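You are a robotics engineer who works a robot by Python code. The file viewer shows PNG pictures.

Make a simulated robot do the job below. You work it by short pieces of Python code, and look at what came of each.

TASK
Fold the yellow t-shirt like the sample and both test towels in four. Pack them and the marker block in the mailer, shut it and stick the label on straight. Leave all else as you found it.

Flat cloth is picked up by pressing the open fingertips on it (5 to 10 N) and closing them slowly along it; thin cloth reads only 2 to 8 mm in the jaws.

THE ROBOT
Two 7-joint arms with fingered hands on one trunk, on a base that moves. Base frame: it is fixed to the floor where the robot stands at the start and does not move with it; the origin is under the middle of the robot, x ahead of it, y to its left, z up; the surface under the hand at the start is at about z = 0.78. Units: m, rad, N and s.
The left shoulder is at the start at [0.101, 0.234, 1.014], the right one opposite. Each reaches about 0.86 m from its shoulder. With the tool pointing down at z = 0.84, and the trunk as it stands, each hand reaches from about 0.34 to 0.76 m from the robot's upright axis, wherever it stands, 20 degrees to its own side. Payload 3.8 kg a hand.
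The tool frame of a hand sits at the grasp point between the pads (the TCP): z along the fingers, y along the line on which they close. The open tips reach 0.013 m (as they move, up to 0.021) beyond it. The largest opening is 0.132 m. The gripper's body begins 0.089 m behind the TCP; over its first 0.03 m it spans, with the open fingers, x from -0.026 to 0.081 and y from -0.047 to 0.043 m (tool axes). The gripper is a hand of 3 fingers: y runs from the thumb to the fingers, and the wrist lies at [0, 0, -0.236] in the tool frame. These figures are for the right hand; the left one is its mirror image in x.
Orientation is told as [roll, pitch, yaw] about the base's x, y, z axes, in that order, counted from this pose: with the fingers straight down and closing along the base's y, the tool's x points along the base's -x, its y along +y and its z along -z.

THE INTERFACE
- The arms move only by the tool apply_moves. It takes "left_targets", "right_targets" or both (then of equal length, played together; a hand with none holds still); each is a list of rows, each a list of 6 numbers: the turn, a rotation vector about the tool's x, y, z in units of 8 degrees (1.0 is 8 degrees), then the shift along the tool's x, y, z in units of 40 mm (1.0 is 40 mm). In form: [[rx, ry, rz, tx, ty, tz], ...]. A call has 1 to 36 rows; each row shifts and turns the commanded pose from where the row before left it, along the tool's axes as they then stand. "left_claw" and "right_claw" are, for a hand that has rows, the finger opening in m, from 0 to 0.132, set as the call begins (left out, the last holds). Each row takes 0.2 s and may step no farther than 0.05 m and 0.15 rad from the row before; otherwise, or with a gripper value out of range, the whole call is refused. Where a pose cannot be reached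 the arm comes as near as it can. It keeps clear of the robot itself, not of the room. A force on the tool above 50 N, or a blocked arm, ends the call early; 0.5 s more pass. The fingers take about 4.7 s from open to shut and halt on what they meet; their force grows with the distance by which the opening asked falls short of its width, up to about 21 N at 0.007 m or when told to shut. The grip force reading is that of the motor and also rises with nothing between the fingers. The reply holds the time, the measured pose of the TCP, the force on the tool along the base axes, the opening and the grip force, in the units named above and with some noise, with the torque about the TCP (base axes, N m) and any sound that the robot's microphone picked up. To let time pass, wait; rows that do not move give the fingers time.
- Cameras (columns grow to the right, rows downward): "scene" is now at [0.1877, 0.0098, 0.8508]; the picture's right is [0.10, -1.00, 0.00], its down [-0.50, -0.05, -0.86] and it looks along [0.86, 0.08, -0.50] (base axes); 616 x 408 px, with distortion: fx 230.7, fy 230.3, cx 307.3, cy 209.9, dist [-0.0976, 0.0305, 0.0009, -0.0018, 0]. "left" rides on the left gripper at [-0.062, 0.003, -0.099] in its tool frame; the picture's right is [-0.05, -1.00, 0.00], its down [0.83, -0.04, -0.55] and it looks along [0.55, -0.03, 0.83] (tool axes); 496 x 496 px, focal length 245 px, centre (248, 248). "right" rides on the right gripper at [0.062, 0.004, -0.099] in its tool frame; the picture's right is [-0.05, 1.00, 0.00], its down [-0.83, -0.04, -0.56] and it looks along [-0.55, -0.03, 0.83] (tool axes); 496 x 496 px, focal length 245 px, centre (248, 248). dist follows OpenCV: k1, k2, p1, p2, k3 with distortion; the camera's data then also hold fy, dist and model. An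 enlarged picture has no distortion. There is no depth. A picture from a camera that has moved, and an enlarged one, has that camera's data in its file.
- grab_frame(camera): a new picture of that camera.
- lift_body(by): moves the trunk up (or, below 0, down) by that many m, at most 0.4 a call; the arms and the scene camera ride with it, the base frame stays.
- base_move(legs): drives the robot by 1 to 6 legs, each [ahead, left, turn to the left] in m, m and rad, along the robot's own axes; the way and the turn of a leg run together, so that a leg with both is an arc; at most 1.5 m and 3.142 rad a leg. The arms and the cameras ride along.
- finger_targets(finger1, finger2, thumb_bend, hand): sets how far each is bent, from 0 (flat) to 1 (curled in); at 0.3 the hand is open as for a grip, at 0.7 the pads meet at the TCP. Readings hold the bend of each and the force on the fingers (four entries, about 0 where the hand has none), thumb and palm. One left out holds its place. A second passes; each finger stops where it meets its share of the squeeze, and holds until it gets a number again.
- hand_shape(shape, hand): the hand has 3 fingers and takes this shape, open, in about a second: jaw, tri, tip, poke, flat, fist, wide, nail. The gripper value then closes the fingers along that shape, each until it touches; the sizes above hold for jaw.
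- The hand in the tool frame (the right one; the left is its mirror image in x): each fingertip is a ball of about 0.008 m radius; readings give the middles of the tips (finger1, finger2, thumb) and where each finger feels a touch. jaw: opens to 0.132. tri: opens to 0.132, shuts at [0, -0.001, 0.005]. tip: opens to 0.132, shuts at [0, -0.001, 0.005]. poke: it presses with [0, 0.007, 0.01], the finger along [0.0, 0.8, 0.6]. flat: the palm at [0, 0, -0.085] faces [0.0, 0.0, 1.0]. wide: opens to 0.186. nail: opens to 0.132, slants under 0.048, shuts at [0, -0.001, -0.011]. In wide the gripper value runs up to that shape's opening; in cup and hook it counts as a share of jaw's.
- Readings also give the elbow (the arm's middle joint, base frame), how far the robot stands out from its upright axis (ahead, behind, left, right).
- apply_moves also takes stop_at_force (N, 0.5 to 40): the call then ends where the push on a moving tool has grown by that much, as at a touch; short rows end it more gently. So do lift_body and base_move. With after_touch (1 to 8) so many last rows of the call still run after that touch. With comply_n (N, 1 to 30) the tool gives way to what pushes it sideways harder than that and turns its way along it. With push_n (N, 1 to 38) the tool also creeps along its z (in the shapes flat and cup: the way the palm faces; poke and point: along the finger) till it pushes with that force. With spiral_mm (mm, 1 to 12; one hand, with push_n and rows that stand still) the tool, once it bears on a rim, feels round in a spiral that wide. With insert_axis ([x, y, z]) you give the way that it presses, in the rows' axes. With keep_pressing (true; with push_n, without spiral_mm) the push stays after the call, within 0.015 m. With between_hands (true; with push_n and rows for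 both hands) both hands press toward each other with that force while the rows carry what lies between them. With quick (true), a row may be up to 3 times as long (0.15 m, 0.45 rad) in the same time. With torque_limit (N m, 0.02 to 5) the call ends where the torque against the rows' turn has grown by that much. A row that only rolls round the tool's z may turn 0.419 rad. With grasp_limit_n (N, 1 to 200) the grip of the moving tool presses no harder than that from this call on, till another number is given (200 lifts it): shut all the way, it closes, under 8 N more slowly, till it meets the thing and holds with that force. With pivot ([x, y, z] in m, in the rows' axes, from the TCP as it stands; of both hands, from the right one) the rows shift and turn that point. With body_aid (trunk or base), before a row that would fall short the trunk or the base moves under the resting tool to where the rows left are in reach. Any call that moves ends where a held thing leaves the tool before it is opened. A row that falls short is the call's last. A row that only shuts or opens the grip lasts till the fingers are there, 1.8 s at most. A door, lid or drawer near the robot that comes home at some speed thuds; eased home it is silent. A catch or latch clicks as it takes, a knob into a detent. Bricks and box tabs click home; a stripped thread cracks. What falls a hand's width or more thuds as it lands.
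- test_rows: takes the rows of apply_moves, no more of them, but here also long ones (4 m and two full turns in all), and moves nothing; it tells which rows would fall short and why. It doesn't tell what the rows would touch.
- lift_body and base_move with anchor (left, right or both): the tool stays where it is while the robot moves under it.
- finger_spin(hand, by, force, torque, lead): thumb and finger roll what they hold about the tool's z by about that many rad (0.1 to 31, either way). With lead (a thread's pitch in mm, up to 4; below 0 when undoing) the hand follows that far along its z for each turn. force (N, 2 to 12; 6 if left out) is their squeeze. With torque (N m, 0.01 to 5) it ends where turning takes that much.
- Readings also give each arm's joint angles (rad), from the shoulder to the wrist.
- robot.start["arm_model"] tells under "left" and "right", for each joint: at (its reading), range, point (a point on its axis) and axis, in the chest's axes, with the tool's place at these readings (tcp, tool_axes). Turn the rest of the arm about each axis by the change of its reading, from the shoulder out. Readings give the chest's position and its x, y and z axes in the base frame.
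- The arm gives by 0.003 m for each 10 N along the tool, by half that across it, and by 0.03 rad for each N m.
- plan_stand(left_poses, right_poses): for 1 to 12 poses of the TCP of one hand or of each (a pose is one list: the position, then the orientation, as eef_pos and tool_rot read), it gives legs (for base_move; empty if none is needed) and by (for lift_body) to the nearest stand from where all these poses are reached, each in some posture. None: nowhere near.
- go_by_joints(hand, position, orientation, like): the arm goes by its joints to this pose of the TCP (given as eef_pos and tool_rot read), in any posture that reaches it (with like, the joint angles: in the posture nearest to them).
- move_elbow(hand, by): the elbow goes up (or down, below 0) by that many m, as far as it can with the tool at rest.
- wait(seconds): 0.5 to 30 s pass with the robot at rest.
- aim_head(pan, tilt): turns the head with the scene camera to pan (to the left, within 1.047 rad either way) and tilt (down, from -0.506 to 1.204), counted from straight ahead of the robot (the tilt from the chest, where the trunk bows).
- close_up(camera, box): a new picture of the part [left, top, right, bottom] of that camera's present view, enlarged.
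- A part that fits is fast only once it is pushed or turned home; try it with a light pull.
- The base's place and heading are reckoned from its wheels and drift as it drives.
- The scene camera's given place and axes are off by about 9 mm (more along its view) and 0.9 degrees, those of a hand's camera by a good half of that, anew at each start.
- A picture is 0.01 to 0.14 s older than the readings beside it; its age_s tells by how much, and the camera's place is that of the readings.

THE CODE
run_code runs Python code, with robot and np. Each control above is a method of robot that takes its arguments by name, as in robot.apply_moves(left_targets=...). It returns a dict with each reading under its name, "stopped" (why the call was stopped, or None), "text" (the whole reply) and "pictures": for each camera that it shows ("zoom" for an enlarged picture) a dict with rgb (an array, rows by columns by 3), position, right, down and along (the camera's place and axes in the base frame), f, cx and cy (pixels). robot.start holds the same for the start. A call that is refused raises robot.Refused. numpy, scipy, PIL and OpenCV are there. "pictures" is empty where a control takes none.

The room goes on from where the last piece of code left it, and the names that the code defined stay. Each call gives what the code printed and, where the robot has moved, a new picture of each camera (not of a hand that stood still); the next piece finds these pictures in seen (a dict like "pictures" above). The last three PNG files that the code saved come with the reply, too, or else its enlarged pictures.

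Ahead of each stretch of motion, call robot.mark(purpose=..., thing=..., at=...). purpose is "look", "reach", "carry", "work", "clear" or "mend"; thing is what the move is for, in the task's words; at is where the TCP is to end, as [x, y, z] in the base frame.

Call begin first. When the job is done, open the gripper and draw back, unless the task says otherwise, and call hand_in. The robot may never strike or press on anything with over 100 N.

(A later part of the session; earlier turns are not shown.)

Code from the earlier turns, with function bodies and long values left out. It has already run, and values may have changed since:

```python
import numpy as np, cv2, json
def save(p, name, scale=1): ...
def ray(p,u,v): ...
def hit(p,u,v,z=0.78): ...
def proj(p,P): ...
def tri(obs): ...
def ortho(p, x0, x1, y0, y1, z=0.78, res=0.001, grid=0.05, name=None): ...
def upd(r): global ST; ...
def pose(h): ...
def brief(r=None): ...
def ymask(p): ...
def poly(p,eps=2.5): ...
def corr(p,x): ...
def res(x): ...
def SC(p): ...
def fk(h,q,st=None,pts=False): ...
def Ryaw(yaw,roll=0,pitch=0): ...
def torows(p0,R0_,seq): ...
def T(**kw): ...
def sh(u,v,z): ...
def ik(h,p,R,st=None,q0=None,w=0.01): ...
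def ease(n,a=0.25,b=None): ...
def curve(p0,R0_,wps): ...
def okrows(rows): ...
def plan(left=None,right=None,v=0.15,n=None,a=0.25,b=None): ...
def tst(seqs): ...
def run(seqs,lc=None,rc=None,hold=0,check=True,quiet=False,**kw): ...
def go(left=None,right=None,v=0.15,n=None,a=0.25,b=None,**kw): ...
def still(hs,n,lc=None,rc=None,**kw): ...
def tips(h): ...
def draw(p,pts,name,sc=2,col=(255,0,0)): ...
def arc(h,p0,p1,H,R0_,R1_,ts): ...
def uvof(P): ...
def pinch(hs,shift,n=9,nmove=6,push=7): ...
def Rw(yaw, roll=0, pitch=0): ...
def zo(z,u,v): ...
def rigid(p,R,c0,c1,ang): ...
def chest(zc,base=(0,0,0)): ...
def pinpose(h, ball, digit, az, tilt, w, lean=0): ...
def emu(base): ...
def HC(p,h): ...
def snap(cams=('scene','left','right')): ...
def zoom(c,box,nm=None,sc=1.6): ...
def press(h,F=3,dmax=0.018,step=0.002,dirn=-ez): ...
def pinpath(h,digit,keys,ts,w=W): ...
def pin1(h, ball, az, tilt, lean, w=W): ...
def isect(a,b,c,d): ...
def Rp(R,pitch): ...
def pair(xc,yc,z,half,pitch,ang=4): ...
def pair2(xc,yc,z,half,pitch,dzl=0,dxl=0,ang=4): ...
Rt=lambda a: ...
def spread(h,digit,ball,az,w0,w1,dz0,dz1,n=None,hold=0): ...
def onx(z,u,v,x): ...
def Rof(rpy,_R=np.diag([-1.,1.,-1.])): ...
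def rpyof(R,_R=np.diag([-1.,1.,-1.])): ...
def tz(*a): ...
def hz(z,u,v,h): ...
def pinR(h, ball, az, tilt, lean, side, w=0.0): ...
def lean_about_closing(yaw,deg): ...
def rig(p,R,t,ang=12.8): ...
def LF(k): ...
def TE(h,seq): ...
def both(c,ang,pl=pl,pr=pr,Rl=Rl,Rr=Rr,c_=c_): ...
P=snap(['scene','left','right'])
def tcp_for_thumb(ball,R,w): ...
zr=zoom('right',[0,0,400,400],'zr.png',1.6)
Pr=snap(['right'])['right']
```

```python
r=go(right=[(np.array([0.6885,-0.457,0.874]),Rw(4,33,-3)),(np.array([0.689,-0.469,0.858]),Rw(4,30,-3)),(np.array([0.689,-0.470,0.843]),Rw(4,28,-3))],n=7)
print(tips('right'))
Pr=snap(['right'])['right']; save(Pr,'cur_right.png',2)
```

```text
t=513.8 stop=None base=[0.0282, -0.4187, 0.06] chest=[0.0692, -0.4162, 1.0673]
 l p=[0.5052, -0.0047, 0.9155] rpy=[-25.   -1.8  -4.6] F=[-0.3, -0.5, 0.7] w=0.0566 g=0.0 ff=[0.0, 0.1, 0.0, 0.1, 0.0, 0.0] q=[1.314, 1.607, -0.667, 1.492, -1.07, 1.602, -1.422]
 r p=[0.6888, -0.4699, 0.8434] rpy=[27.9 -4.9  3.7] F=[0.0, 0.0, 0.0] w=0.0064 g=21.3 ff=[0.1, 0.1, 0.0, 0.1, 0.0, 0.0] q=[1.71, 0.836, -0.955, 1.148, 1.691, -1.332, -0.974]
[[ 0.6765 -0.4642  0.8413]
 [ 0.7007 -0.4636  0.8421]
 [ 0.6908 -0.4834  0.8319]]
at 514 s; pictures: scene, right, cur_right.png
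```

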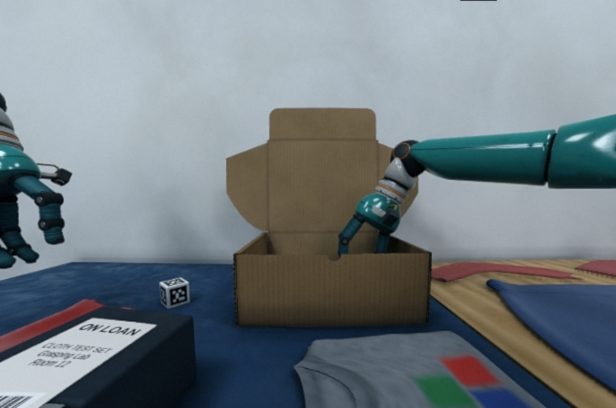

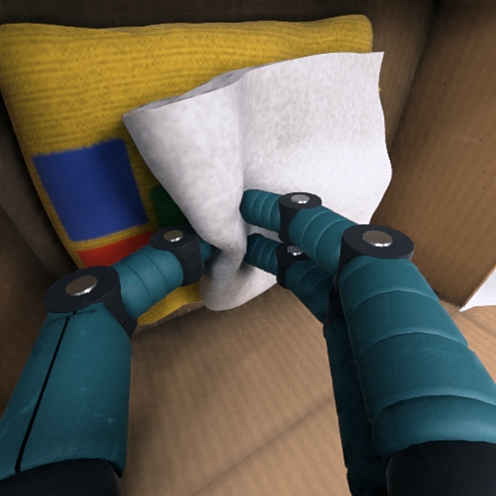

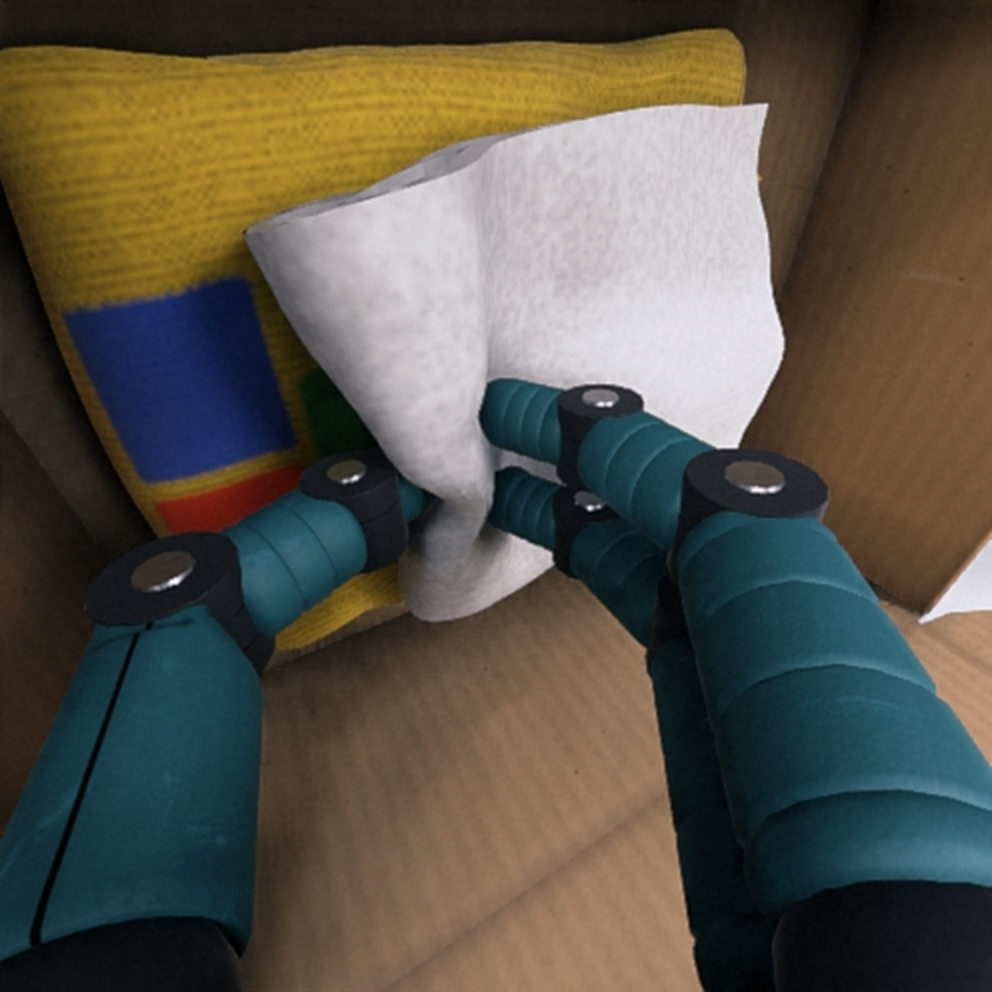

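```python
robot.mark(purpose='clear',thing='grey test towel',at=[0.69,-0.50,0.93])
p0,R0_=pose('right')
s1=plan(right=[(np.array([0.689,-0.476,0.849]),Rw(4,23,-3))],n=6,a=0.2,b=0.0)['right']
c_,L_=curve(*s1[-1],[(np.array([0.689,-0.487,0.860]),Rw(4,16,-3)),(np.array([0.689,-0.494,0.89]),Rw(4,14,-3)),(np.array([0.689,-0.50,0.93]),Rw(4,18,-3))])
s2=c_(ease(8,0.15,0.3))
sq={'right':list(s1)+list(s2)}
for a in sq['right']: print(a[0].round(4))
r=run(sq,rc=0.038)
Pr=snap(['right'])['right']; save(Pr,'cur_right.png',2)
```

```text
[ 0.6888 -0.4705  0.844 ]
[ 0.6889 -0.4716  0.845 ]
[ 0.6889 -0.4727  0.846 ]
[ 0.6889 -0.4738  0.847 ]
[ 0.689  -0.4749  0.848 ]
[ 0.689 -0.476  0.849]
[ 0.689  -0.479   0.8499]
[ 0.689  -0.4839  0.8549]
[ 0.689  -0.4882  0.8629]
[ 0.689  -0.492   0.8791]
[ 0.689  -0.4951  0.896 ]
[ 0.689  -0.4977  0.9119]
[ 0.689  -0.4994  0.9249]
[ 0.689 -0.5    0.93 ]
t=517.0 stop=None base=[0.0282, -0.4187, 0.06] chest=[0.0694, -0.4161, 1.0663]
 l p=[0.5051, -0.0046, 0.9154] rpy=[-25.   -1.8  -4.6] F=[-0.2, -0.6, 0.4] w=0.0566 g=0.1 ff=[0.0, 0.0, 0.0, 0.0, 0.0, 0.0] q=[1.316, 1.609, -0.665, 1.492, -1.068, 1.604, -1.421]
 r p=[0.6881, -0.4996, 0.9303] rpy=[17.5 -4.2  3.6] F=[-0.3, -0.2, 0.0] w=0.0389 g=0.0 ff=[0.0, 0.1, 0.0, 0.0, 0.0, 0.1] q=[1.925, 0.869, -1.011, 1.115, 1.672, -1.566, -0.897]
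at 517 s; pictures: scene, right, cur_right.png
```

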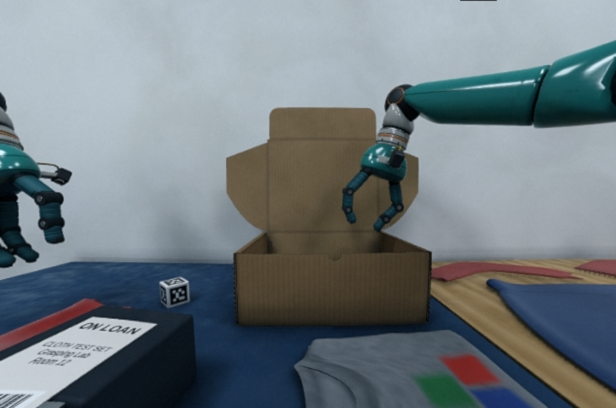

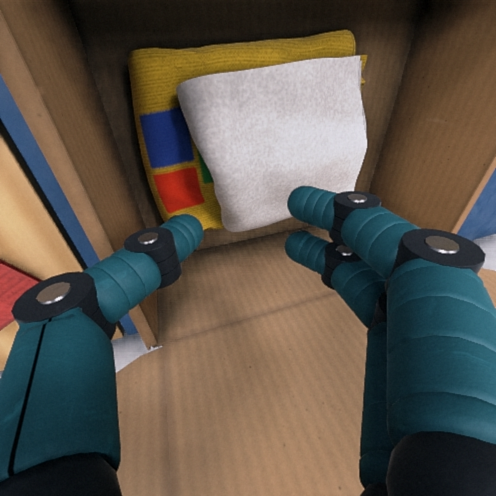

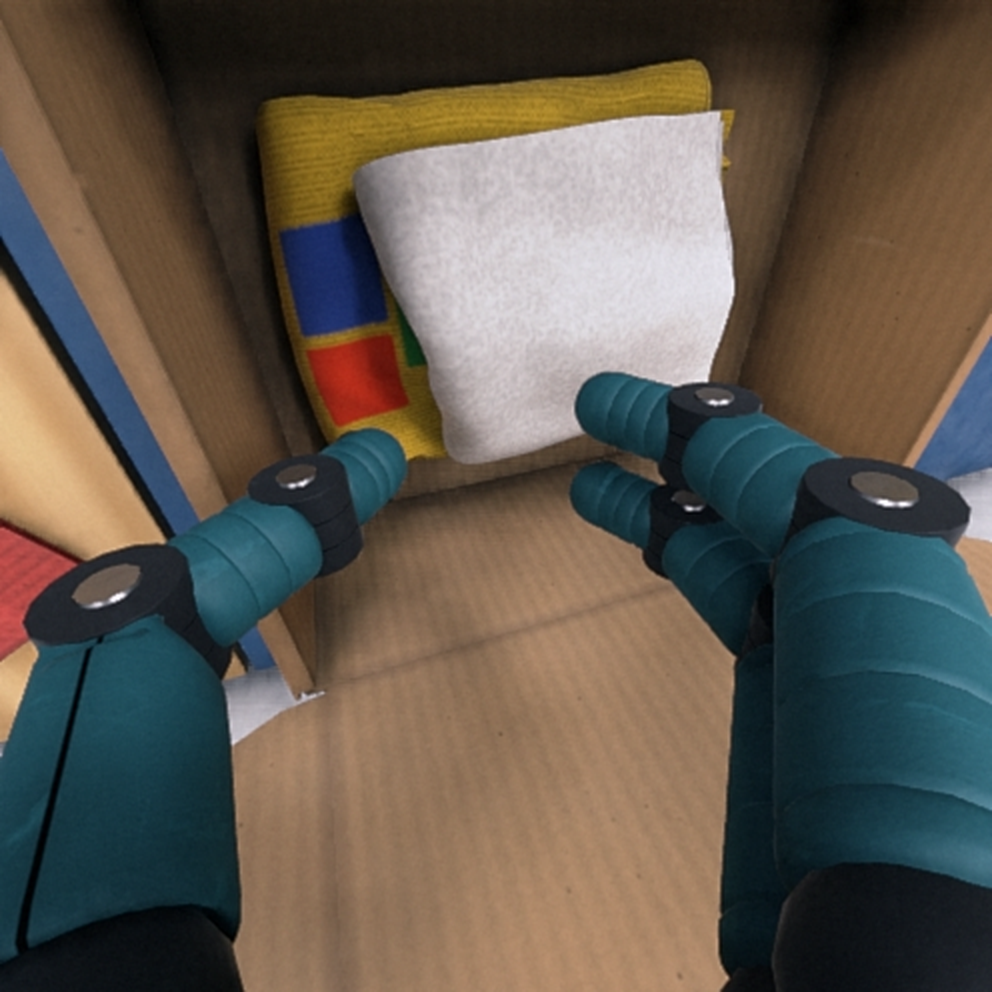

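```python
Pbox=Pr
ortho(Pr,0.54,0.84,-0.62,-0.26,0.826,res=0.0004,grid=0.02,name='o_box.png')
zl=zoom('left',[160,75,350,265],'zl.png',1.6)
zs_=zoom('scene',[0,260,210,399],'zs_.png',1.6)
```

```text
at 517 s; pictures: o_box.png, zl.png, zs_.png
```

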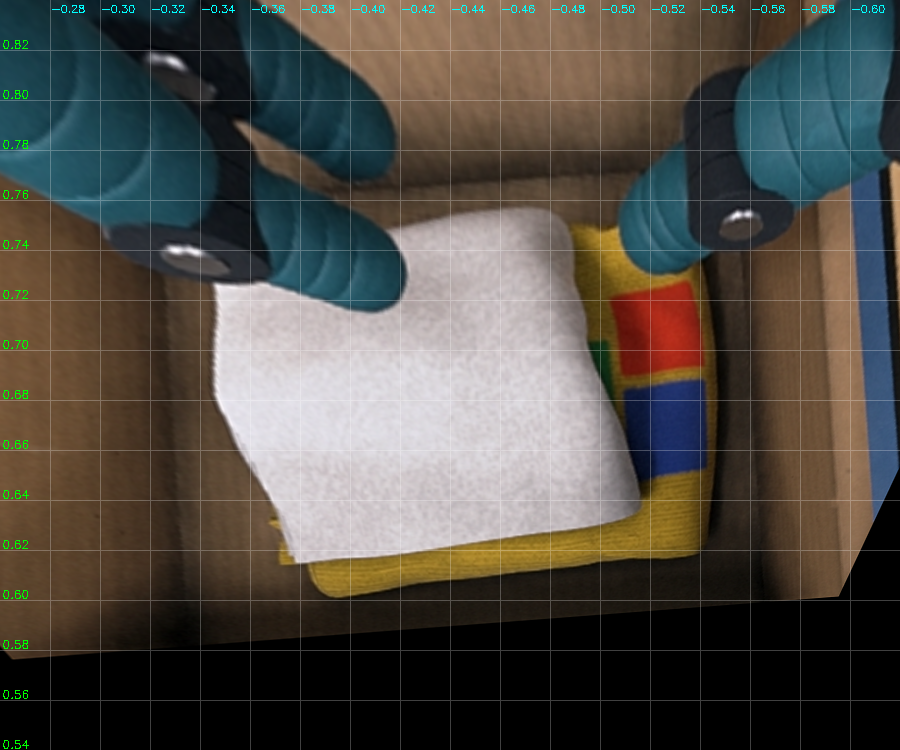

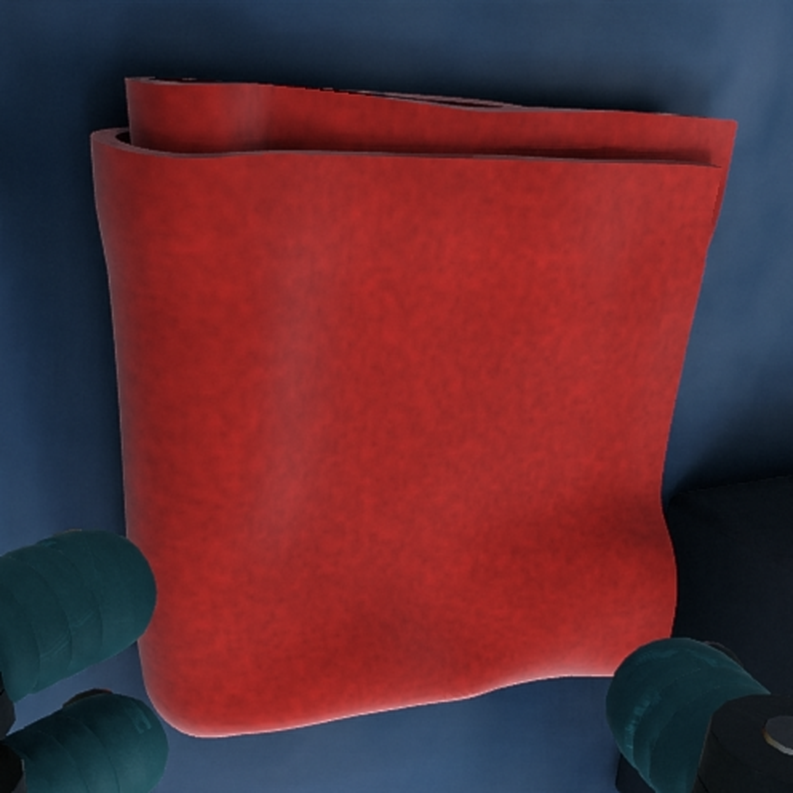

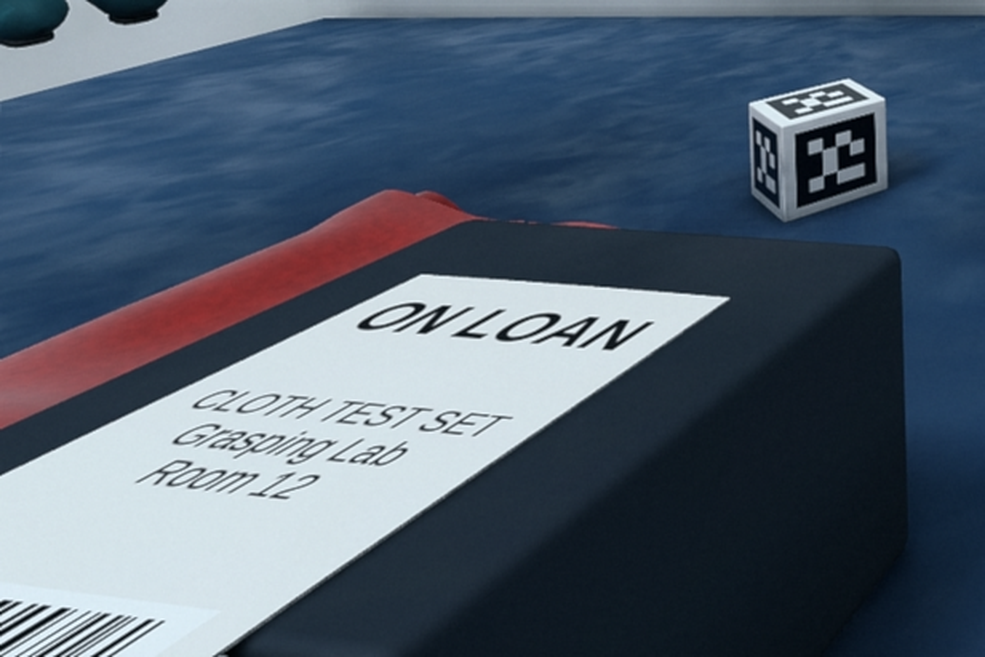

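```python
print('roll top far end',tz((zs_,386,190),(zl,150,153)))
print('inner roll top far',tz((zs_,426,192),(zl,185,84)))
cam=np.array(zl['position']);print(cam)
for zz in (0.795,):
    for u,v in [(91,140),(110,290),(120,400),(126,520),(147,690),(200,736),(470,698),(610,677),(676,600),(663,490),(700,280),(722,166),(737,123),(400,154)]:
        print((u,v),hz(zl,u,v,zz).round(4))
# scene silhouette of the roll top
for u,v in [(386,190),(300,233),(150,295),(0,358)]:
    a=np.array(zs_['position']);b=hz(zs_,u,v,0.7);d=b-a
    print([ (a+d*(y-a[1])/d[1]).round(4).tolist() for y in (-0.015,-0.025)])
```

```text
roll top far end (array([ 0.5557, -0.0151,  0.8096]), [6.177782920380945, 9.665333183411995])
inner roll top far (array([ 0.5641, -0.0229,  0.8056]), [2.899421555511857, 4.847379392768947])
[0.5695 0.036  1.0041]
(91, 140) [ 0.5553 -0.007   0.795 ]
(110, 290) [ 0.5305 -0.006   0.795 ]
(120, 400) [ 0.5099 -0.0045  0.795 ]
(126, 520) [ 0.4849 -0.0015  0.795 ]
(147, 690) [0.4426 0.0005 0.795 ]
(200, 736) [ 0.4259 -0.0104  0.795 ]
(470, 698) [ 0.414  -0.0875  0.795 ]
(610, 677) [ 0.407  -0.1358  0.795 ]
(676, 600) [ 0.4276 -0.1569  0.795 ]
(663, 490) [ 0.4636 -0.1464  0.795 ]
(700, 280) [ 0.5167 -0.1491  0.795 ]
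(722, 166) [ 0.5412 -0.1509  0.795 ]
(737, 123) [ 0.5496 -0.1535  0.795 ]
(400, 154) [ 0.5491 -0.0679  0.795 ]
[[0.5589, -0.015, 0.8092], [0.5506, -0.025, 0.8132]]
[[0.5321, -0.015, 0.8066], [0.5245, -0.025, 0.8107]]
[[0.4938, -0.015, 0.8068], [0.4871, -0.025, 0.8109]]
[[0.4632, -0.015, 0.8067], [0.4573, -0.025, 0.8108]]
at 517 s; pictures: none, as the robot has not moved
```

```python
Rl_=Rw(-4,-30,0)
def tcp_for_fing(ball,R,w): return np.array(ball)-R@np.array([0,(w/2+0.008),0.005])
pg=tcp_for_fing([0.490,0.0105,0.7995],Rl_,0.034)
print(pg, pg+Rl_@np.array([0,-(0.017+0.0085),0.004]))
print(T(left=[(pg,Rl_)]))
robot.mark(purpose='reach',thing='red test towel (fold)',at=(pg-[0,0,0.006]).tolist())
r=go(left=[(pg+[0.002,0.003,0.04],Rl_),(pg,Rl_)],n=7,b=0.45,lc=0.034)
print(tips('left'))
zl=zoom('left',[100,60,400,360],'zl.png',1.6)
zs_=zoom('scene',[0,250,150,349],'zs_.png',1.6)
```

```text
[ 0.4883 -0.0086  0.8163] [ 0.4865 -0.0326  0.8256]
every row is in reach
left fingertips at the last pose, as now bent (base frame): [[0.503, 0.02, 0.794], [0.479, 0.021, 0.794], [0.486, -0.042, 0.831]]
t=518.7 stop=None base=[0.0282, -0.4187, 0.06] chest=[0.0695, -0.4161, 1.0663]
 l p=[0.4887, -0.0081, 0.8162] rpy=[-30.   -2.1  -3.7] F=[-0.2, -0.5, 0.3] w=0.0337 g=0.1 ff=[0.0, 0.0, 0.0, 0.0, 0.1, 0.1] q=[1.059, 1.597, -0.688, 1.529, -1.004, 1.354, -1.564]
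 r p=[0.6881, -0.4996, 0.93] rpy=[17.5 -4.2  3.6] F=[-0.2, -0.3, 0.0] w=0.0389 g=0.0 ff=[0.0, 0.1, 0.0, 0.0, 0.0, 0.0] q=[1.925, 0.869, -1.012, 1.115, 1.672, -1.566, -0.895]
[[ 0.503   0.01    0.7992]
 [ 0.4789  0.0117  0.7992]
 [ 0.4864 -0.0327  0.8254]]
at 519 s; pictures: scene, left, zl.png, zs_.png
```

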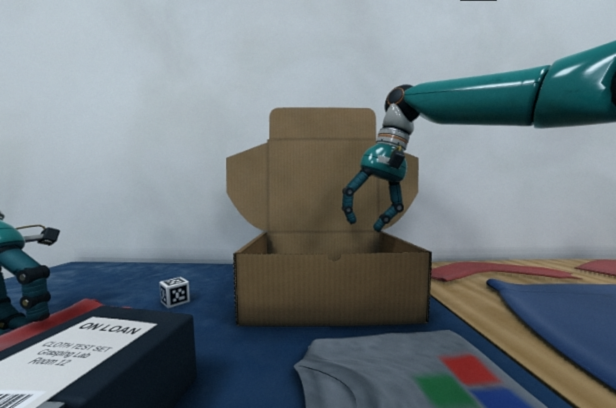

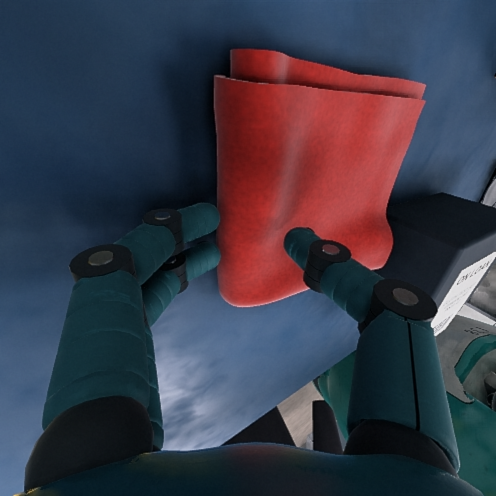

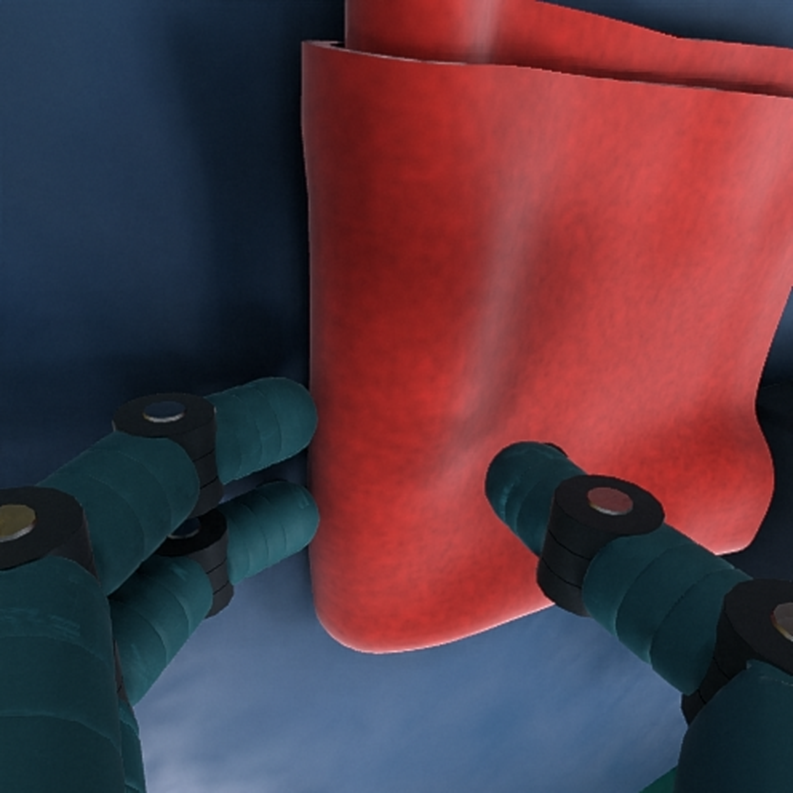

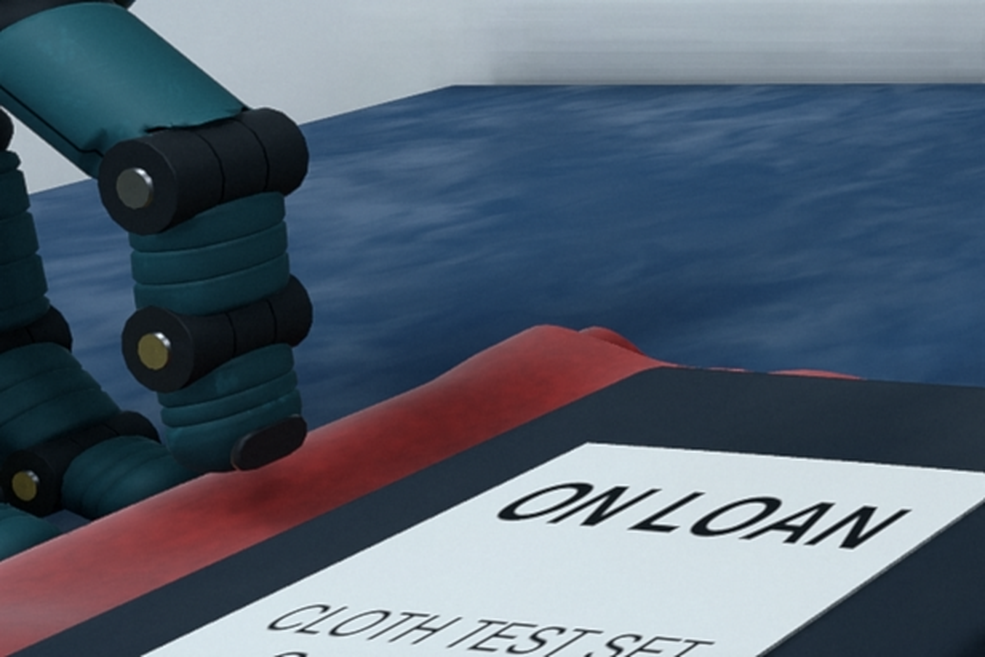

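```python
r=press('left',F=2,dmax=0.011,step=0.0015)
brief(); print(tips('left'))
zl=zoom('left',[100,60,400,360],'zl.png',1.6)
zs_=zoom('scene',[0,250,150,349],'zs_.png',1.6)
```

```text
t=520.8 stop=stopped in row 7 (left hand): the force on the tool changed by as much as was asked; the commanded pose now lies on the row's line, as far along as the tool got base=[0.0282, -0.4187, 0.06] chest=[0.0691, -0.4162, 1.0673]
 l p=[0.488, -0.008, 0.8075] rpy=[-29.9  -2.1  -3.7] F=[-0.8, -0.1, 1.5] w=0.0337 g=0.0 ff=[0.0, 1.4, 0.1, 0.0, 0.0, 0.0] q=[1.065, 1.593, -0.723, 1.527, -1.002, 1.33, -1.578]
 r p=[0.688, -0.4996, 0.9305] rpy=[17.5 -4.2  3.6] F=[-0.5, -0.2, 0.3] w=0.0389 g=0.1 ff=[0.1, 0.0, 0.0, 0.0, 0.0, 0.0] q=[1.922, 0.869, -1.012, 1.115, 1.672, -1.566, -0.897]
t=520.8 stop=stopped in row 7 (left hand): the force on the tool changed by as much as was asked; the commanded pose now lies on the row's line, as far along as the tool got base=[0.0282, -0.4187, 0.06] chest=[0.0691, -0.4162, 1.0673]
 l p=[0.488, -0.008, 0.8075] rpy=[-29.9  -2.1  -3.7] F=[-0.8, -0.1, 1.5] w=0.0337 g=0.0 ff=[0.0, 1.4, 0.1, 0.0, 0.0, 0.0] q=[1.065, 1.593, -0.723, 1.527, -1.002, 1.33, -1.578]
 r p=[0.688, -0.4996, 0.9305] rpy=[17.5 -4.2  3.6] F=[-0.5, -0.2, 0.3] w=0.0389 g=0.1 ff=[0.1, 0.0, 0.0, 0.0, 0.0, 0.0] q=[1.922, 0.869, -1.012, 1.115, 1.672, -1.566, -0.897]
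[[ 0.5023  0.0102  0.7906]
 [ 0.4778  0.0111  0.7903]
 [ 0.4857 -0.0326  0.8167]]
at 521 s; pictures: scene, left, zl.png, zs_.png
```

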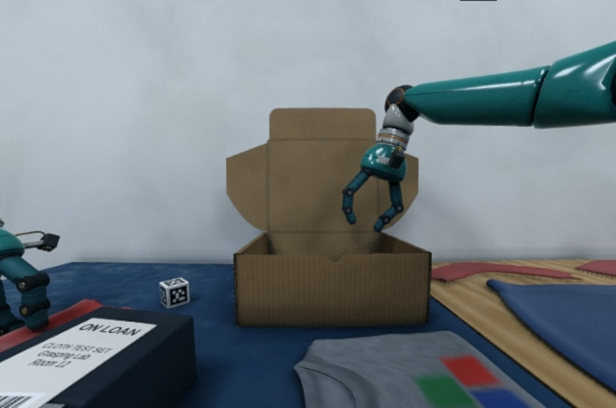

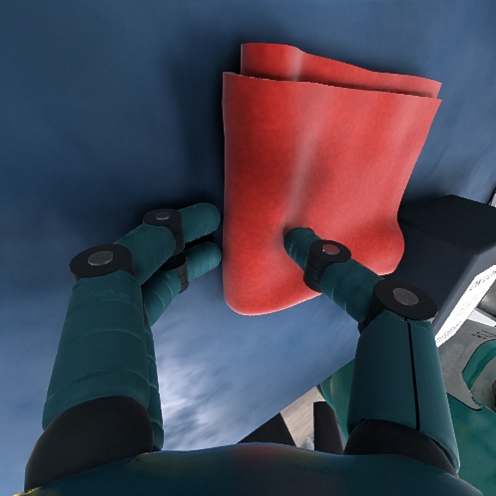

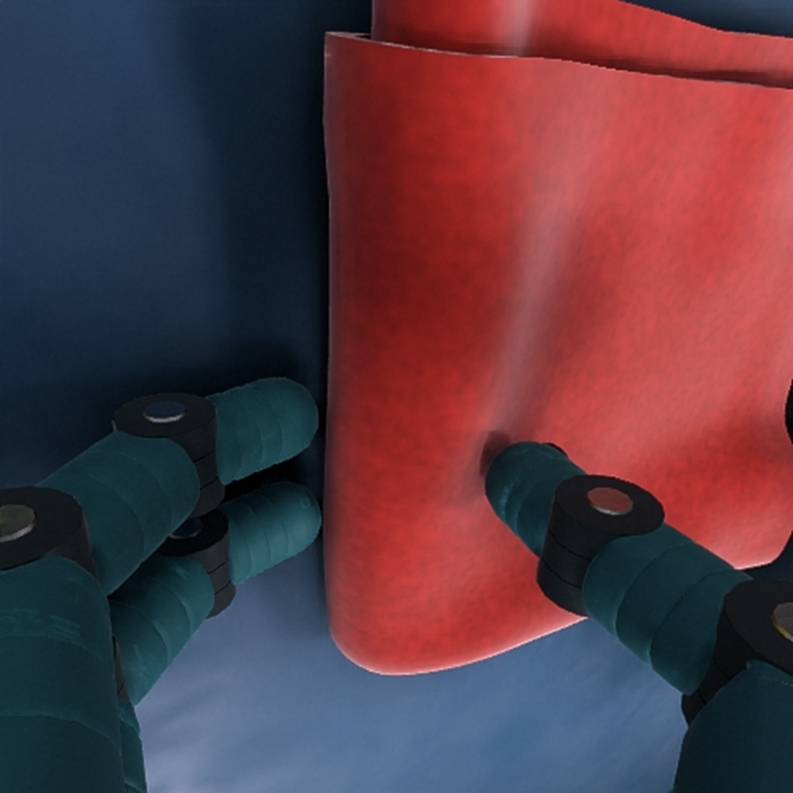

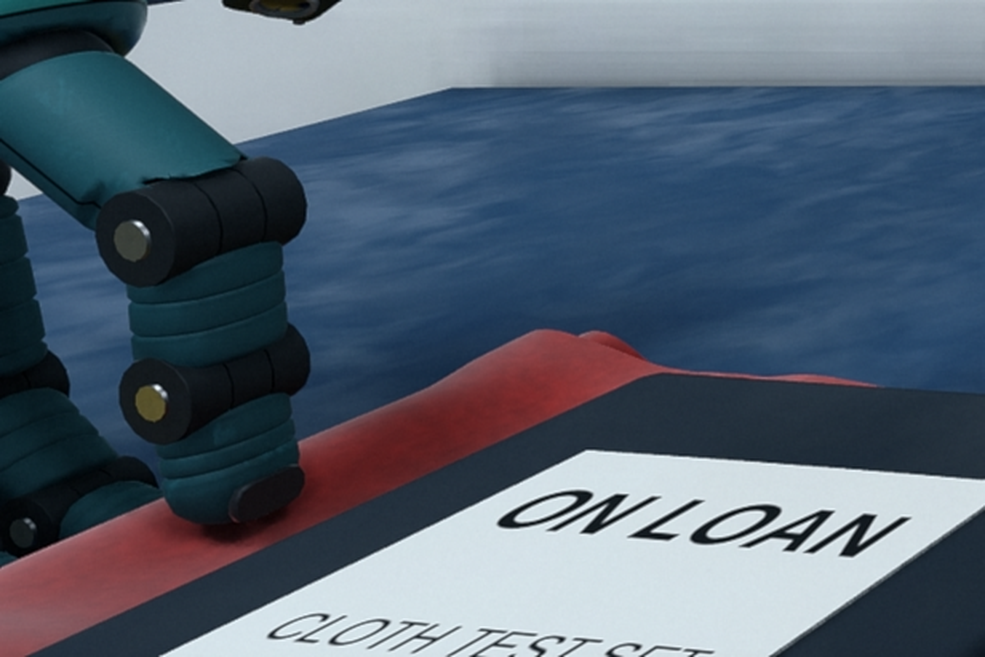

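```python
robot.mark(purpose='work',thing='red test towel (pinch the fold)',at=[0.488,-0.006,0.802])
ys=[0.0072,0.0048,0.0038,0.003,0.003]
sq={'left':[(tcp_for_fing([0.4898,ys[k],0.7912],Rl_,max(0.007,0.034-0.0055*(k+1))),Rl_) for k in range(5)]}
for a in sq['left']: print(a[0].round(4))
r=run(sq,lc=0.0,hold=4)
print(tips('left'))
zl=zoom('left',[100,60,400,360],'zl.png',1.6)
zs_=zoom('scene',[0,250,150,349],'zs_.png',1.6)
```

```text
[ 0.4882 -0.0095  0.8066]
[ 0.4884 -0.0095  0.8053]
[ 0.4886 -0.0082  0.8039]
[ 0.4888 -0.0066  0.8025]
[ 0.489  -0.0044  0.8013]
t=523.0 stop=None base=[0.0282, -0.4187, 0.06] chest=[0.0693, -0.4163, 1.0675]
 l p=[0.489, -0.0049, 0.8018] rpy=[-30.   -2.1  -3.2] F=[-0.4, -1.3, 3.3] w=0.0006 g=21.3 ff=[0.0, 0.1, 0.0, 0.0, 0.1, 0.0] q=[1.056, 1.587, -0.724, 1.511, -1.002, 1.323, -1.588]
 r p=[0.6879, -0.4999, 0.9308] rpy=[17.5 -4.2  3.6] F=[-0.4, -0.2, 0.1] w=0.0389 g=0.0 ff=[0.0, 0.0, 0.1, 0.0, 0.0, 0.1] q=[1.923, 0.869, -1.012, 1.115, 1.672, -1.566, -0.897]
[[ 0.5013 -0.0046  0.7942]
 [ 0.4776 -0.0027  0.7949]
 [ 0.4881 -0.0214  0.805 ]]
at 523 s; pictures: scene, left, zl.png, zs_.png
```

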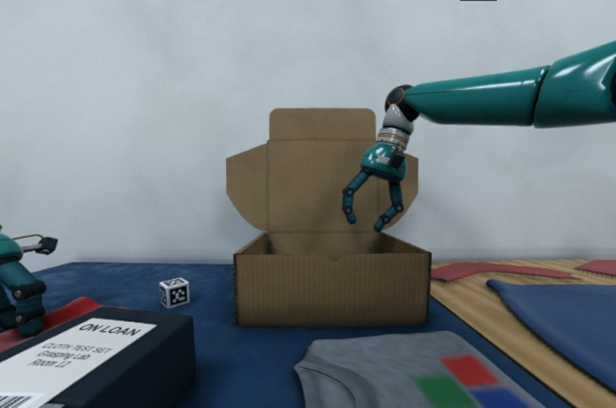

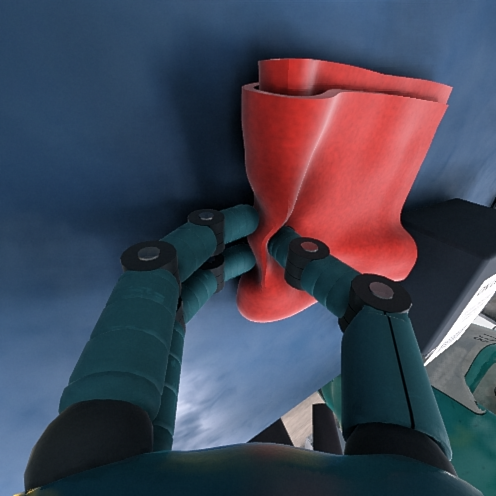

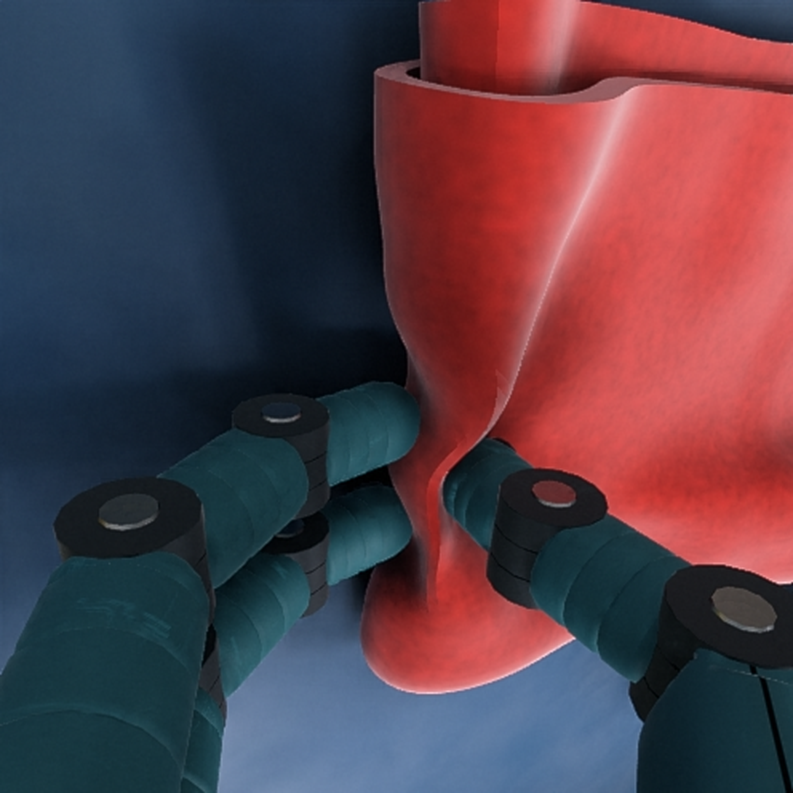

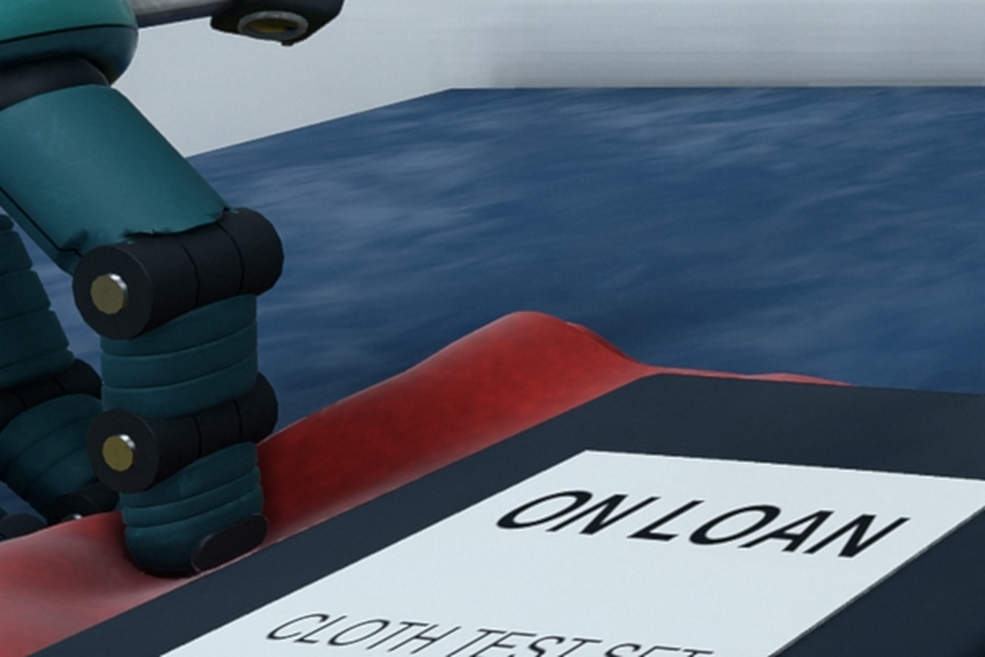

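```python
robot.mark(purpose='mend',thing='red test towel (grip all four layers)',at=[0.488,-0.012,0.808])
n=6
sq={'left':[]}
for k in range(n):
    f=(k+1)/n
    w=min(0.035,0.0006+0.0057*(k+1))
    Rk=Rw(-4,-30+3*f,0)
    ball=np.array([0.4898,-0.0036+0.0141*f,0.7945-0.0015*f])
    sq['left'].append((tcp_for_fing(ball,Rk,w),Rk))
r=run(sq,lc=0.035,hold=1)
print(tips('left'))
zl=zoom('left',[130,30,470,370],'zl.png',1.6)
zs_=zoom('scene',[0,250,150,349],'zs_.png',1.6)
Pred=snap(['left'])['left']
ortho(Pred,0.38,0.60,-0.20,0.06,0.797,res=0.0003,grid=0.02,name='o_red.png')
```

```text
t=525.0 stop=None base=[0.0282, -0.4187, 0.06] chest=[0.0694, -0.416, 1.0675]
 l p=[0.4882, -0.0089, 0.8089] rpy=[-26.9  -1.6  -3.7] F=[-0.2, 0.1, 1.8] w=0.0356 g=0.0 ff=[0.0, 1.3, 0.0, 0.0, 0.0, 0.1] q=[1.091, 1.597, -0.731, 1.56, -1.059, 1.335, -1.522]
 r p=[0.6885, -0.4997, 0.9312] rpy=[17.5 -4.2  3.6] F=[-0.5, 0.1, 0.1] w=0.0389 g=0.0 ff=[0.0, 0.1, 0.0, 0.0, 0.1, 0.1] q=[1.923, 0.869, -1.012, 1.115, 1.672, -1.566, -0.897]
[[ 0.5021  0.0113  0.7928]
 [ 0.4788  0.0131  0.7914]
 [ 0.4866 -0.0346  0.8184]]
at 525 s; pictures: scene, left, zl.png, zs_.png, o_red.png
```

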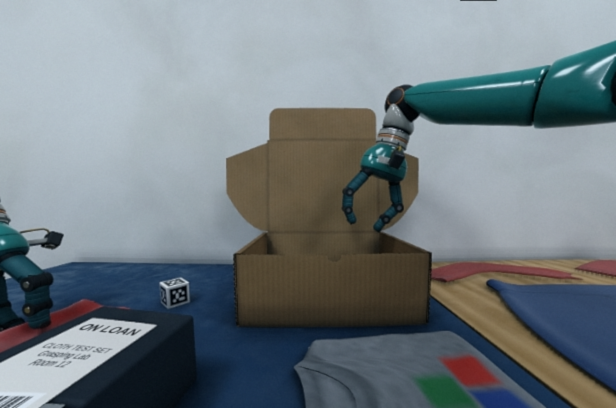

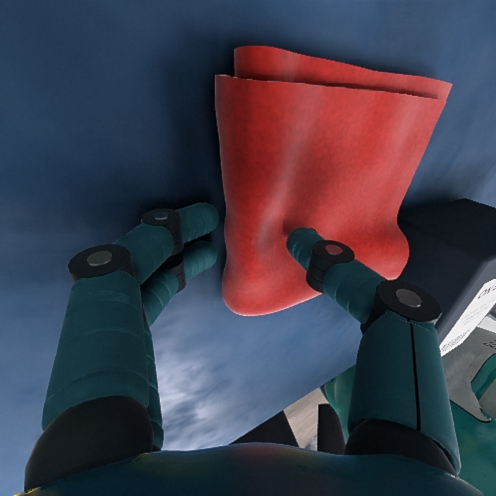

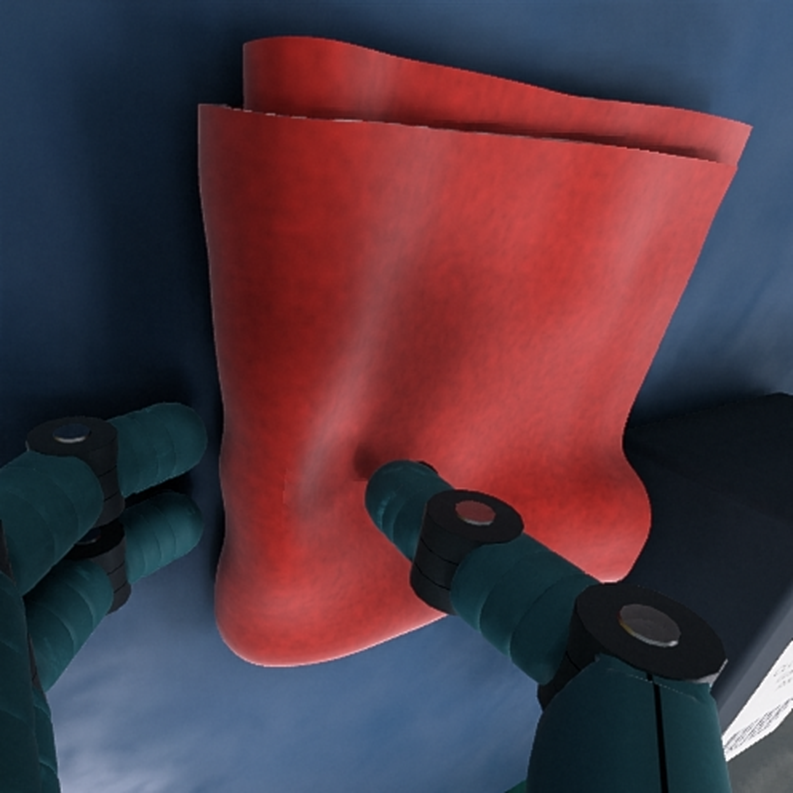

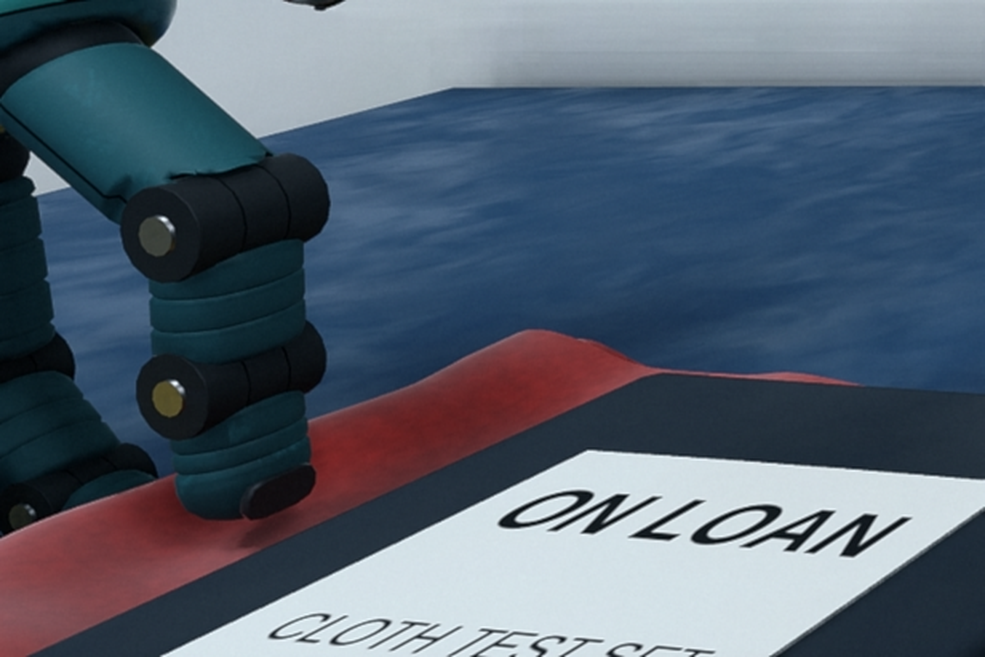

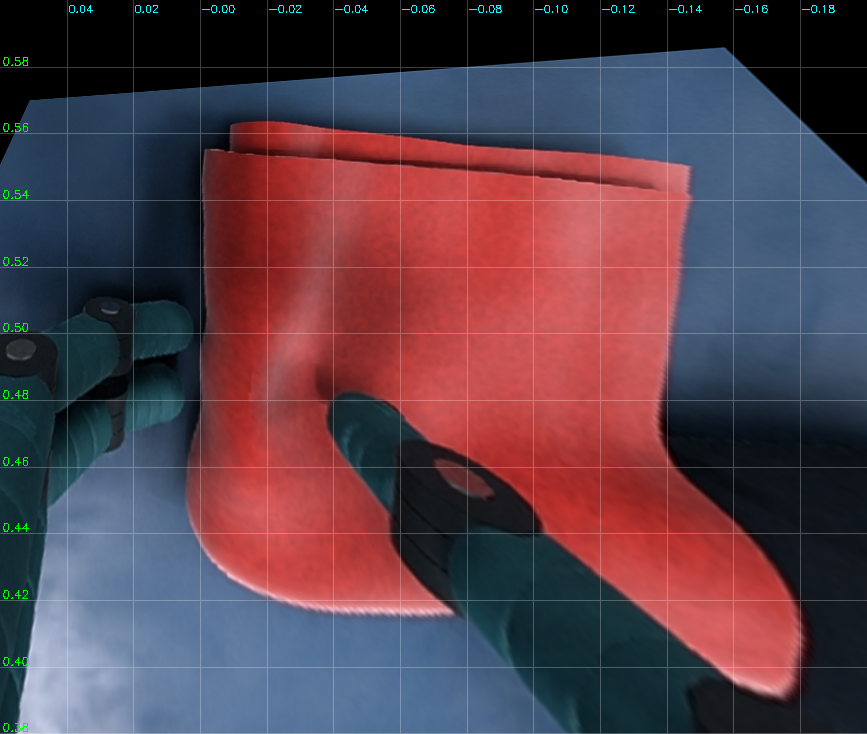

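```python
Rk=Rw(-3,-10,0)
pk=tcp_for_fing([0.4895,0.0115,0.7975],Rk,0.027)
print(pk, pk+Rk@np.array([0,-(0.0135+0.0085),0.004]))
r=go(left=[(pk,Rk)],n=5,lc=0.027)
print(tips('left'))
r=press('left',F=3,dmax=0.008,step=0.001)
print(tips('left'))
zl=zoom('left',[130,30,470,370],'zl.png',1.6)
zs_=zoom('scene',[0,250,150,349],'zs_.png',1.6)
```

```text
[ 0.4884 -0.0088  0.8062] [ 0.4872 -0.0311  0.806 ]
t=526.5 stop=None base=[0.0282, -0.4187, 0.06] chest=[0.0694, -0.416, 1.0674]
 l p=[0.4892, -0.0091, 0.806] rpy=[-10.   -0.7  -3. ] F=[-0.4, 0.1, 1.6] w=0.0259 g=0.0 ff=[0.1, 0.0, 0.0, 0.0, 0.1, 0.1] q=[1.204, 1.588, -0.787, 1.742, -1.382, 1.382, -1.218]
 r p=[0.6886, -0.4996, 0.9311] rpy=[17.5 -4.2  3.6] F=[-0.4, 0.0, 0.2] w=0.0389 g=0.1 ff=[0.0, 0.0, 0.0, 0.1, 0.0, 0.1] q=[1.923, 0.869, -1.012, 1.115, 1.672, -1.566, -0.897]
[[ 0.5023  0.01    0.7973]
 [ 0.4776  0.0115  0.7976]
 [ 0.4883 -0.0318  0.8058]]
t=528.3 stop=stopped in row 7 (left hand): the force on the tool changed by as much as was asked; the commanded pose now lies on the row's line, as far along as the tool got base=[0.0282, -0.4187, 0.06] chest=[0.0693, -0.4161, 1.0674]
 l p=[0.4888, -0.0092, 0.8031] rpy=[-10.1  -0.7  -3. ] F=[0.2, 0.1, 3.6] w=0.0265 g=0.1 ff=[0.0, 0.1, 0.0, 0.0, 0.0, 0.1] q=[1.197, 1.585, -0.787, 1.74, -1.382, 1.375, -1.222]
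 r p=[0.6885, -0.4998, 0.9311] rpy=[17.5 -4.2  3.6] F=[-0.5, -0.1, 0.1] w=0.0389 g=0.0 ff=[0.1, 0.0, 0.1, 0.0, 0.0, 0.0] q=[1.923, 0.869, -1.012, 1.115, 1.672, -1.566, -0.897]
[[ 0.5019  0.0099  0.7943]
 [ 0.4772  0.0114  0.7947]
 [ 0.4878 -0.0325  0.8033]]
at 528 s; pictures: scene, left, zl.png, zs_.png
```

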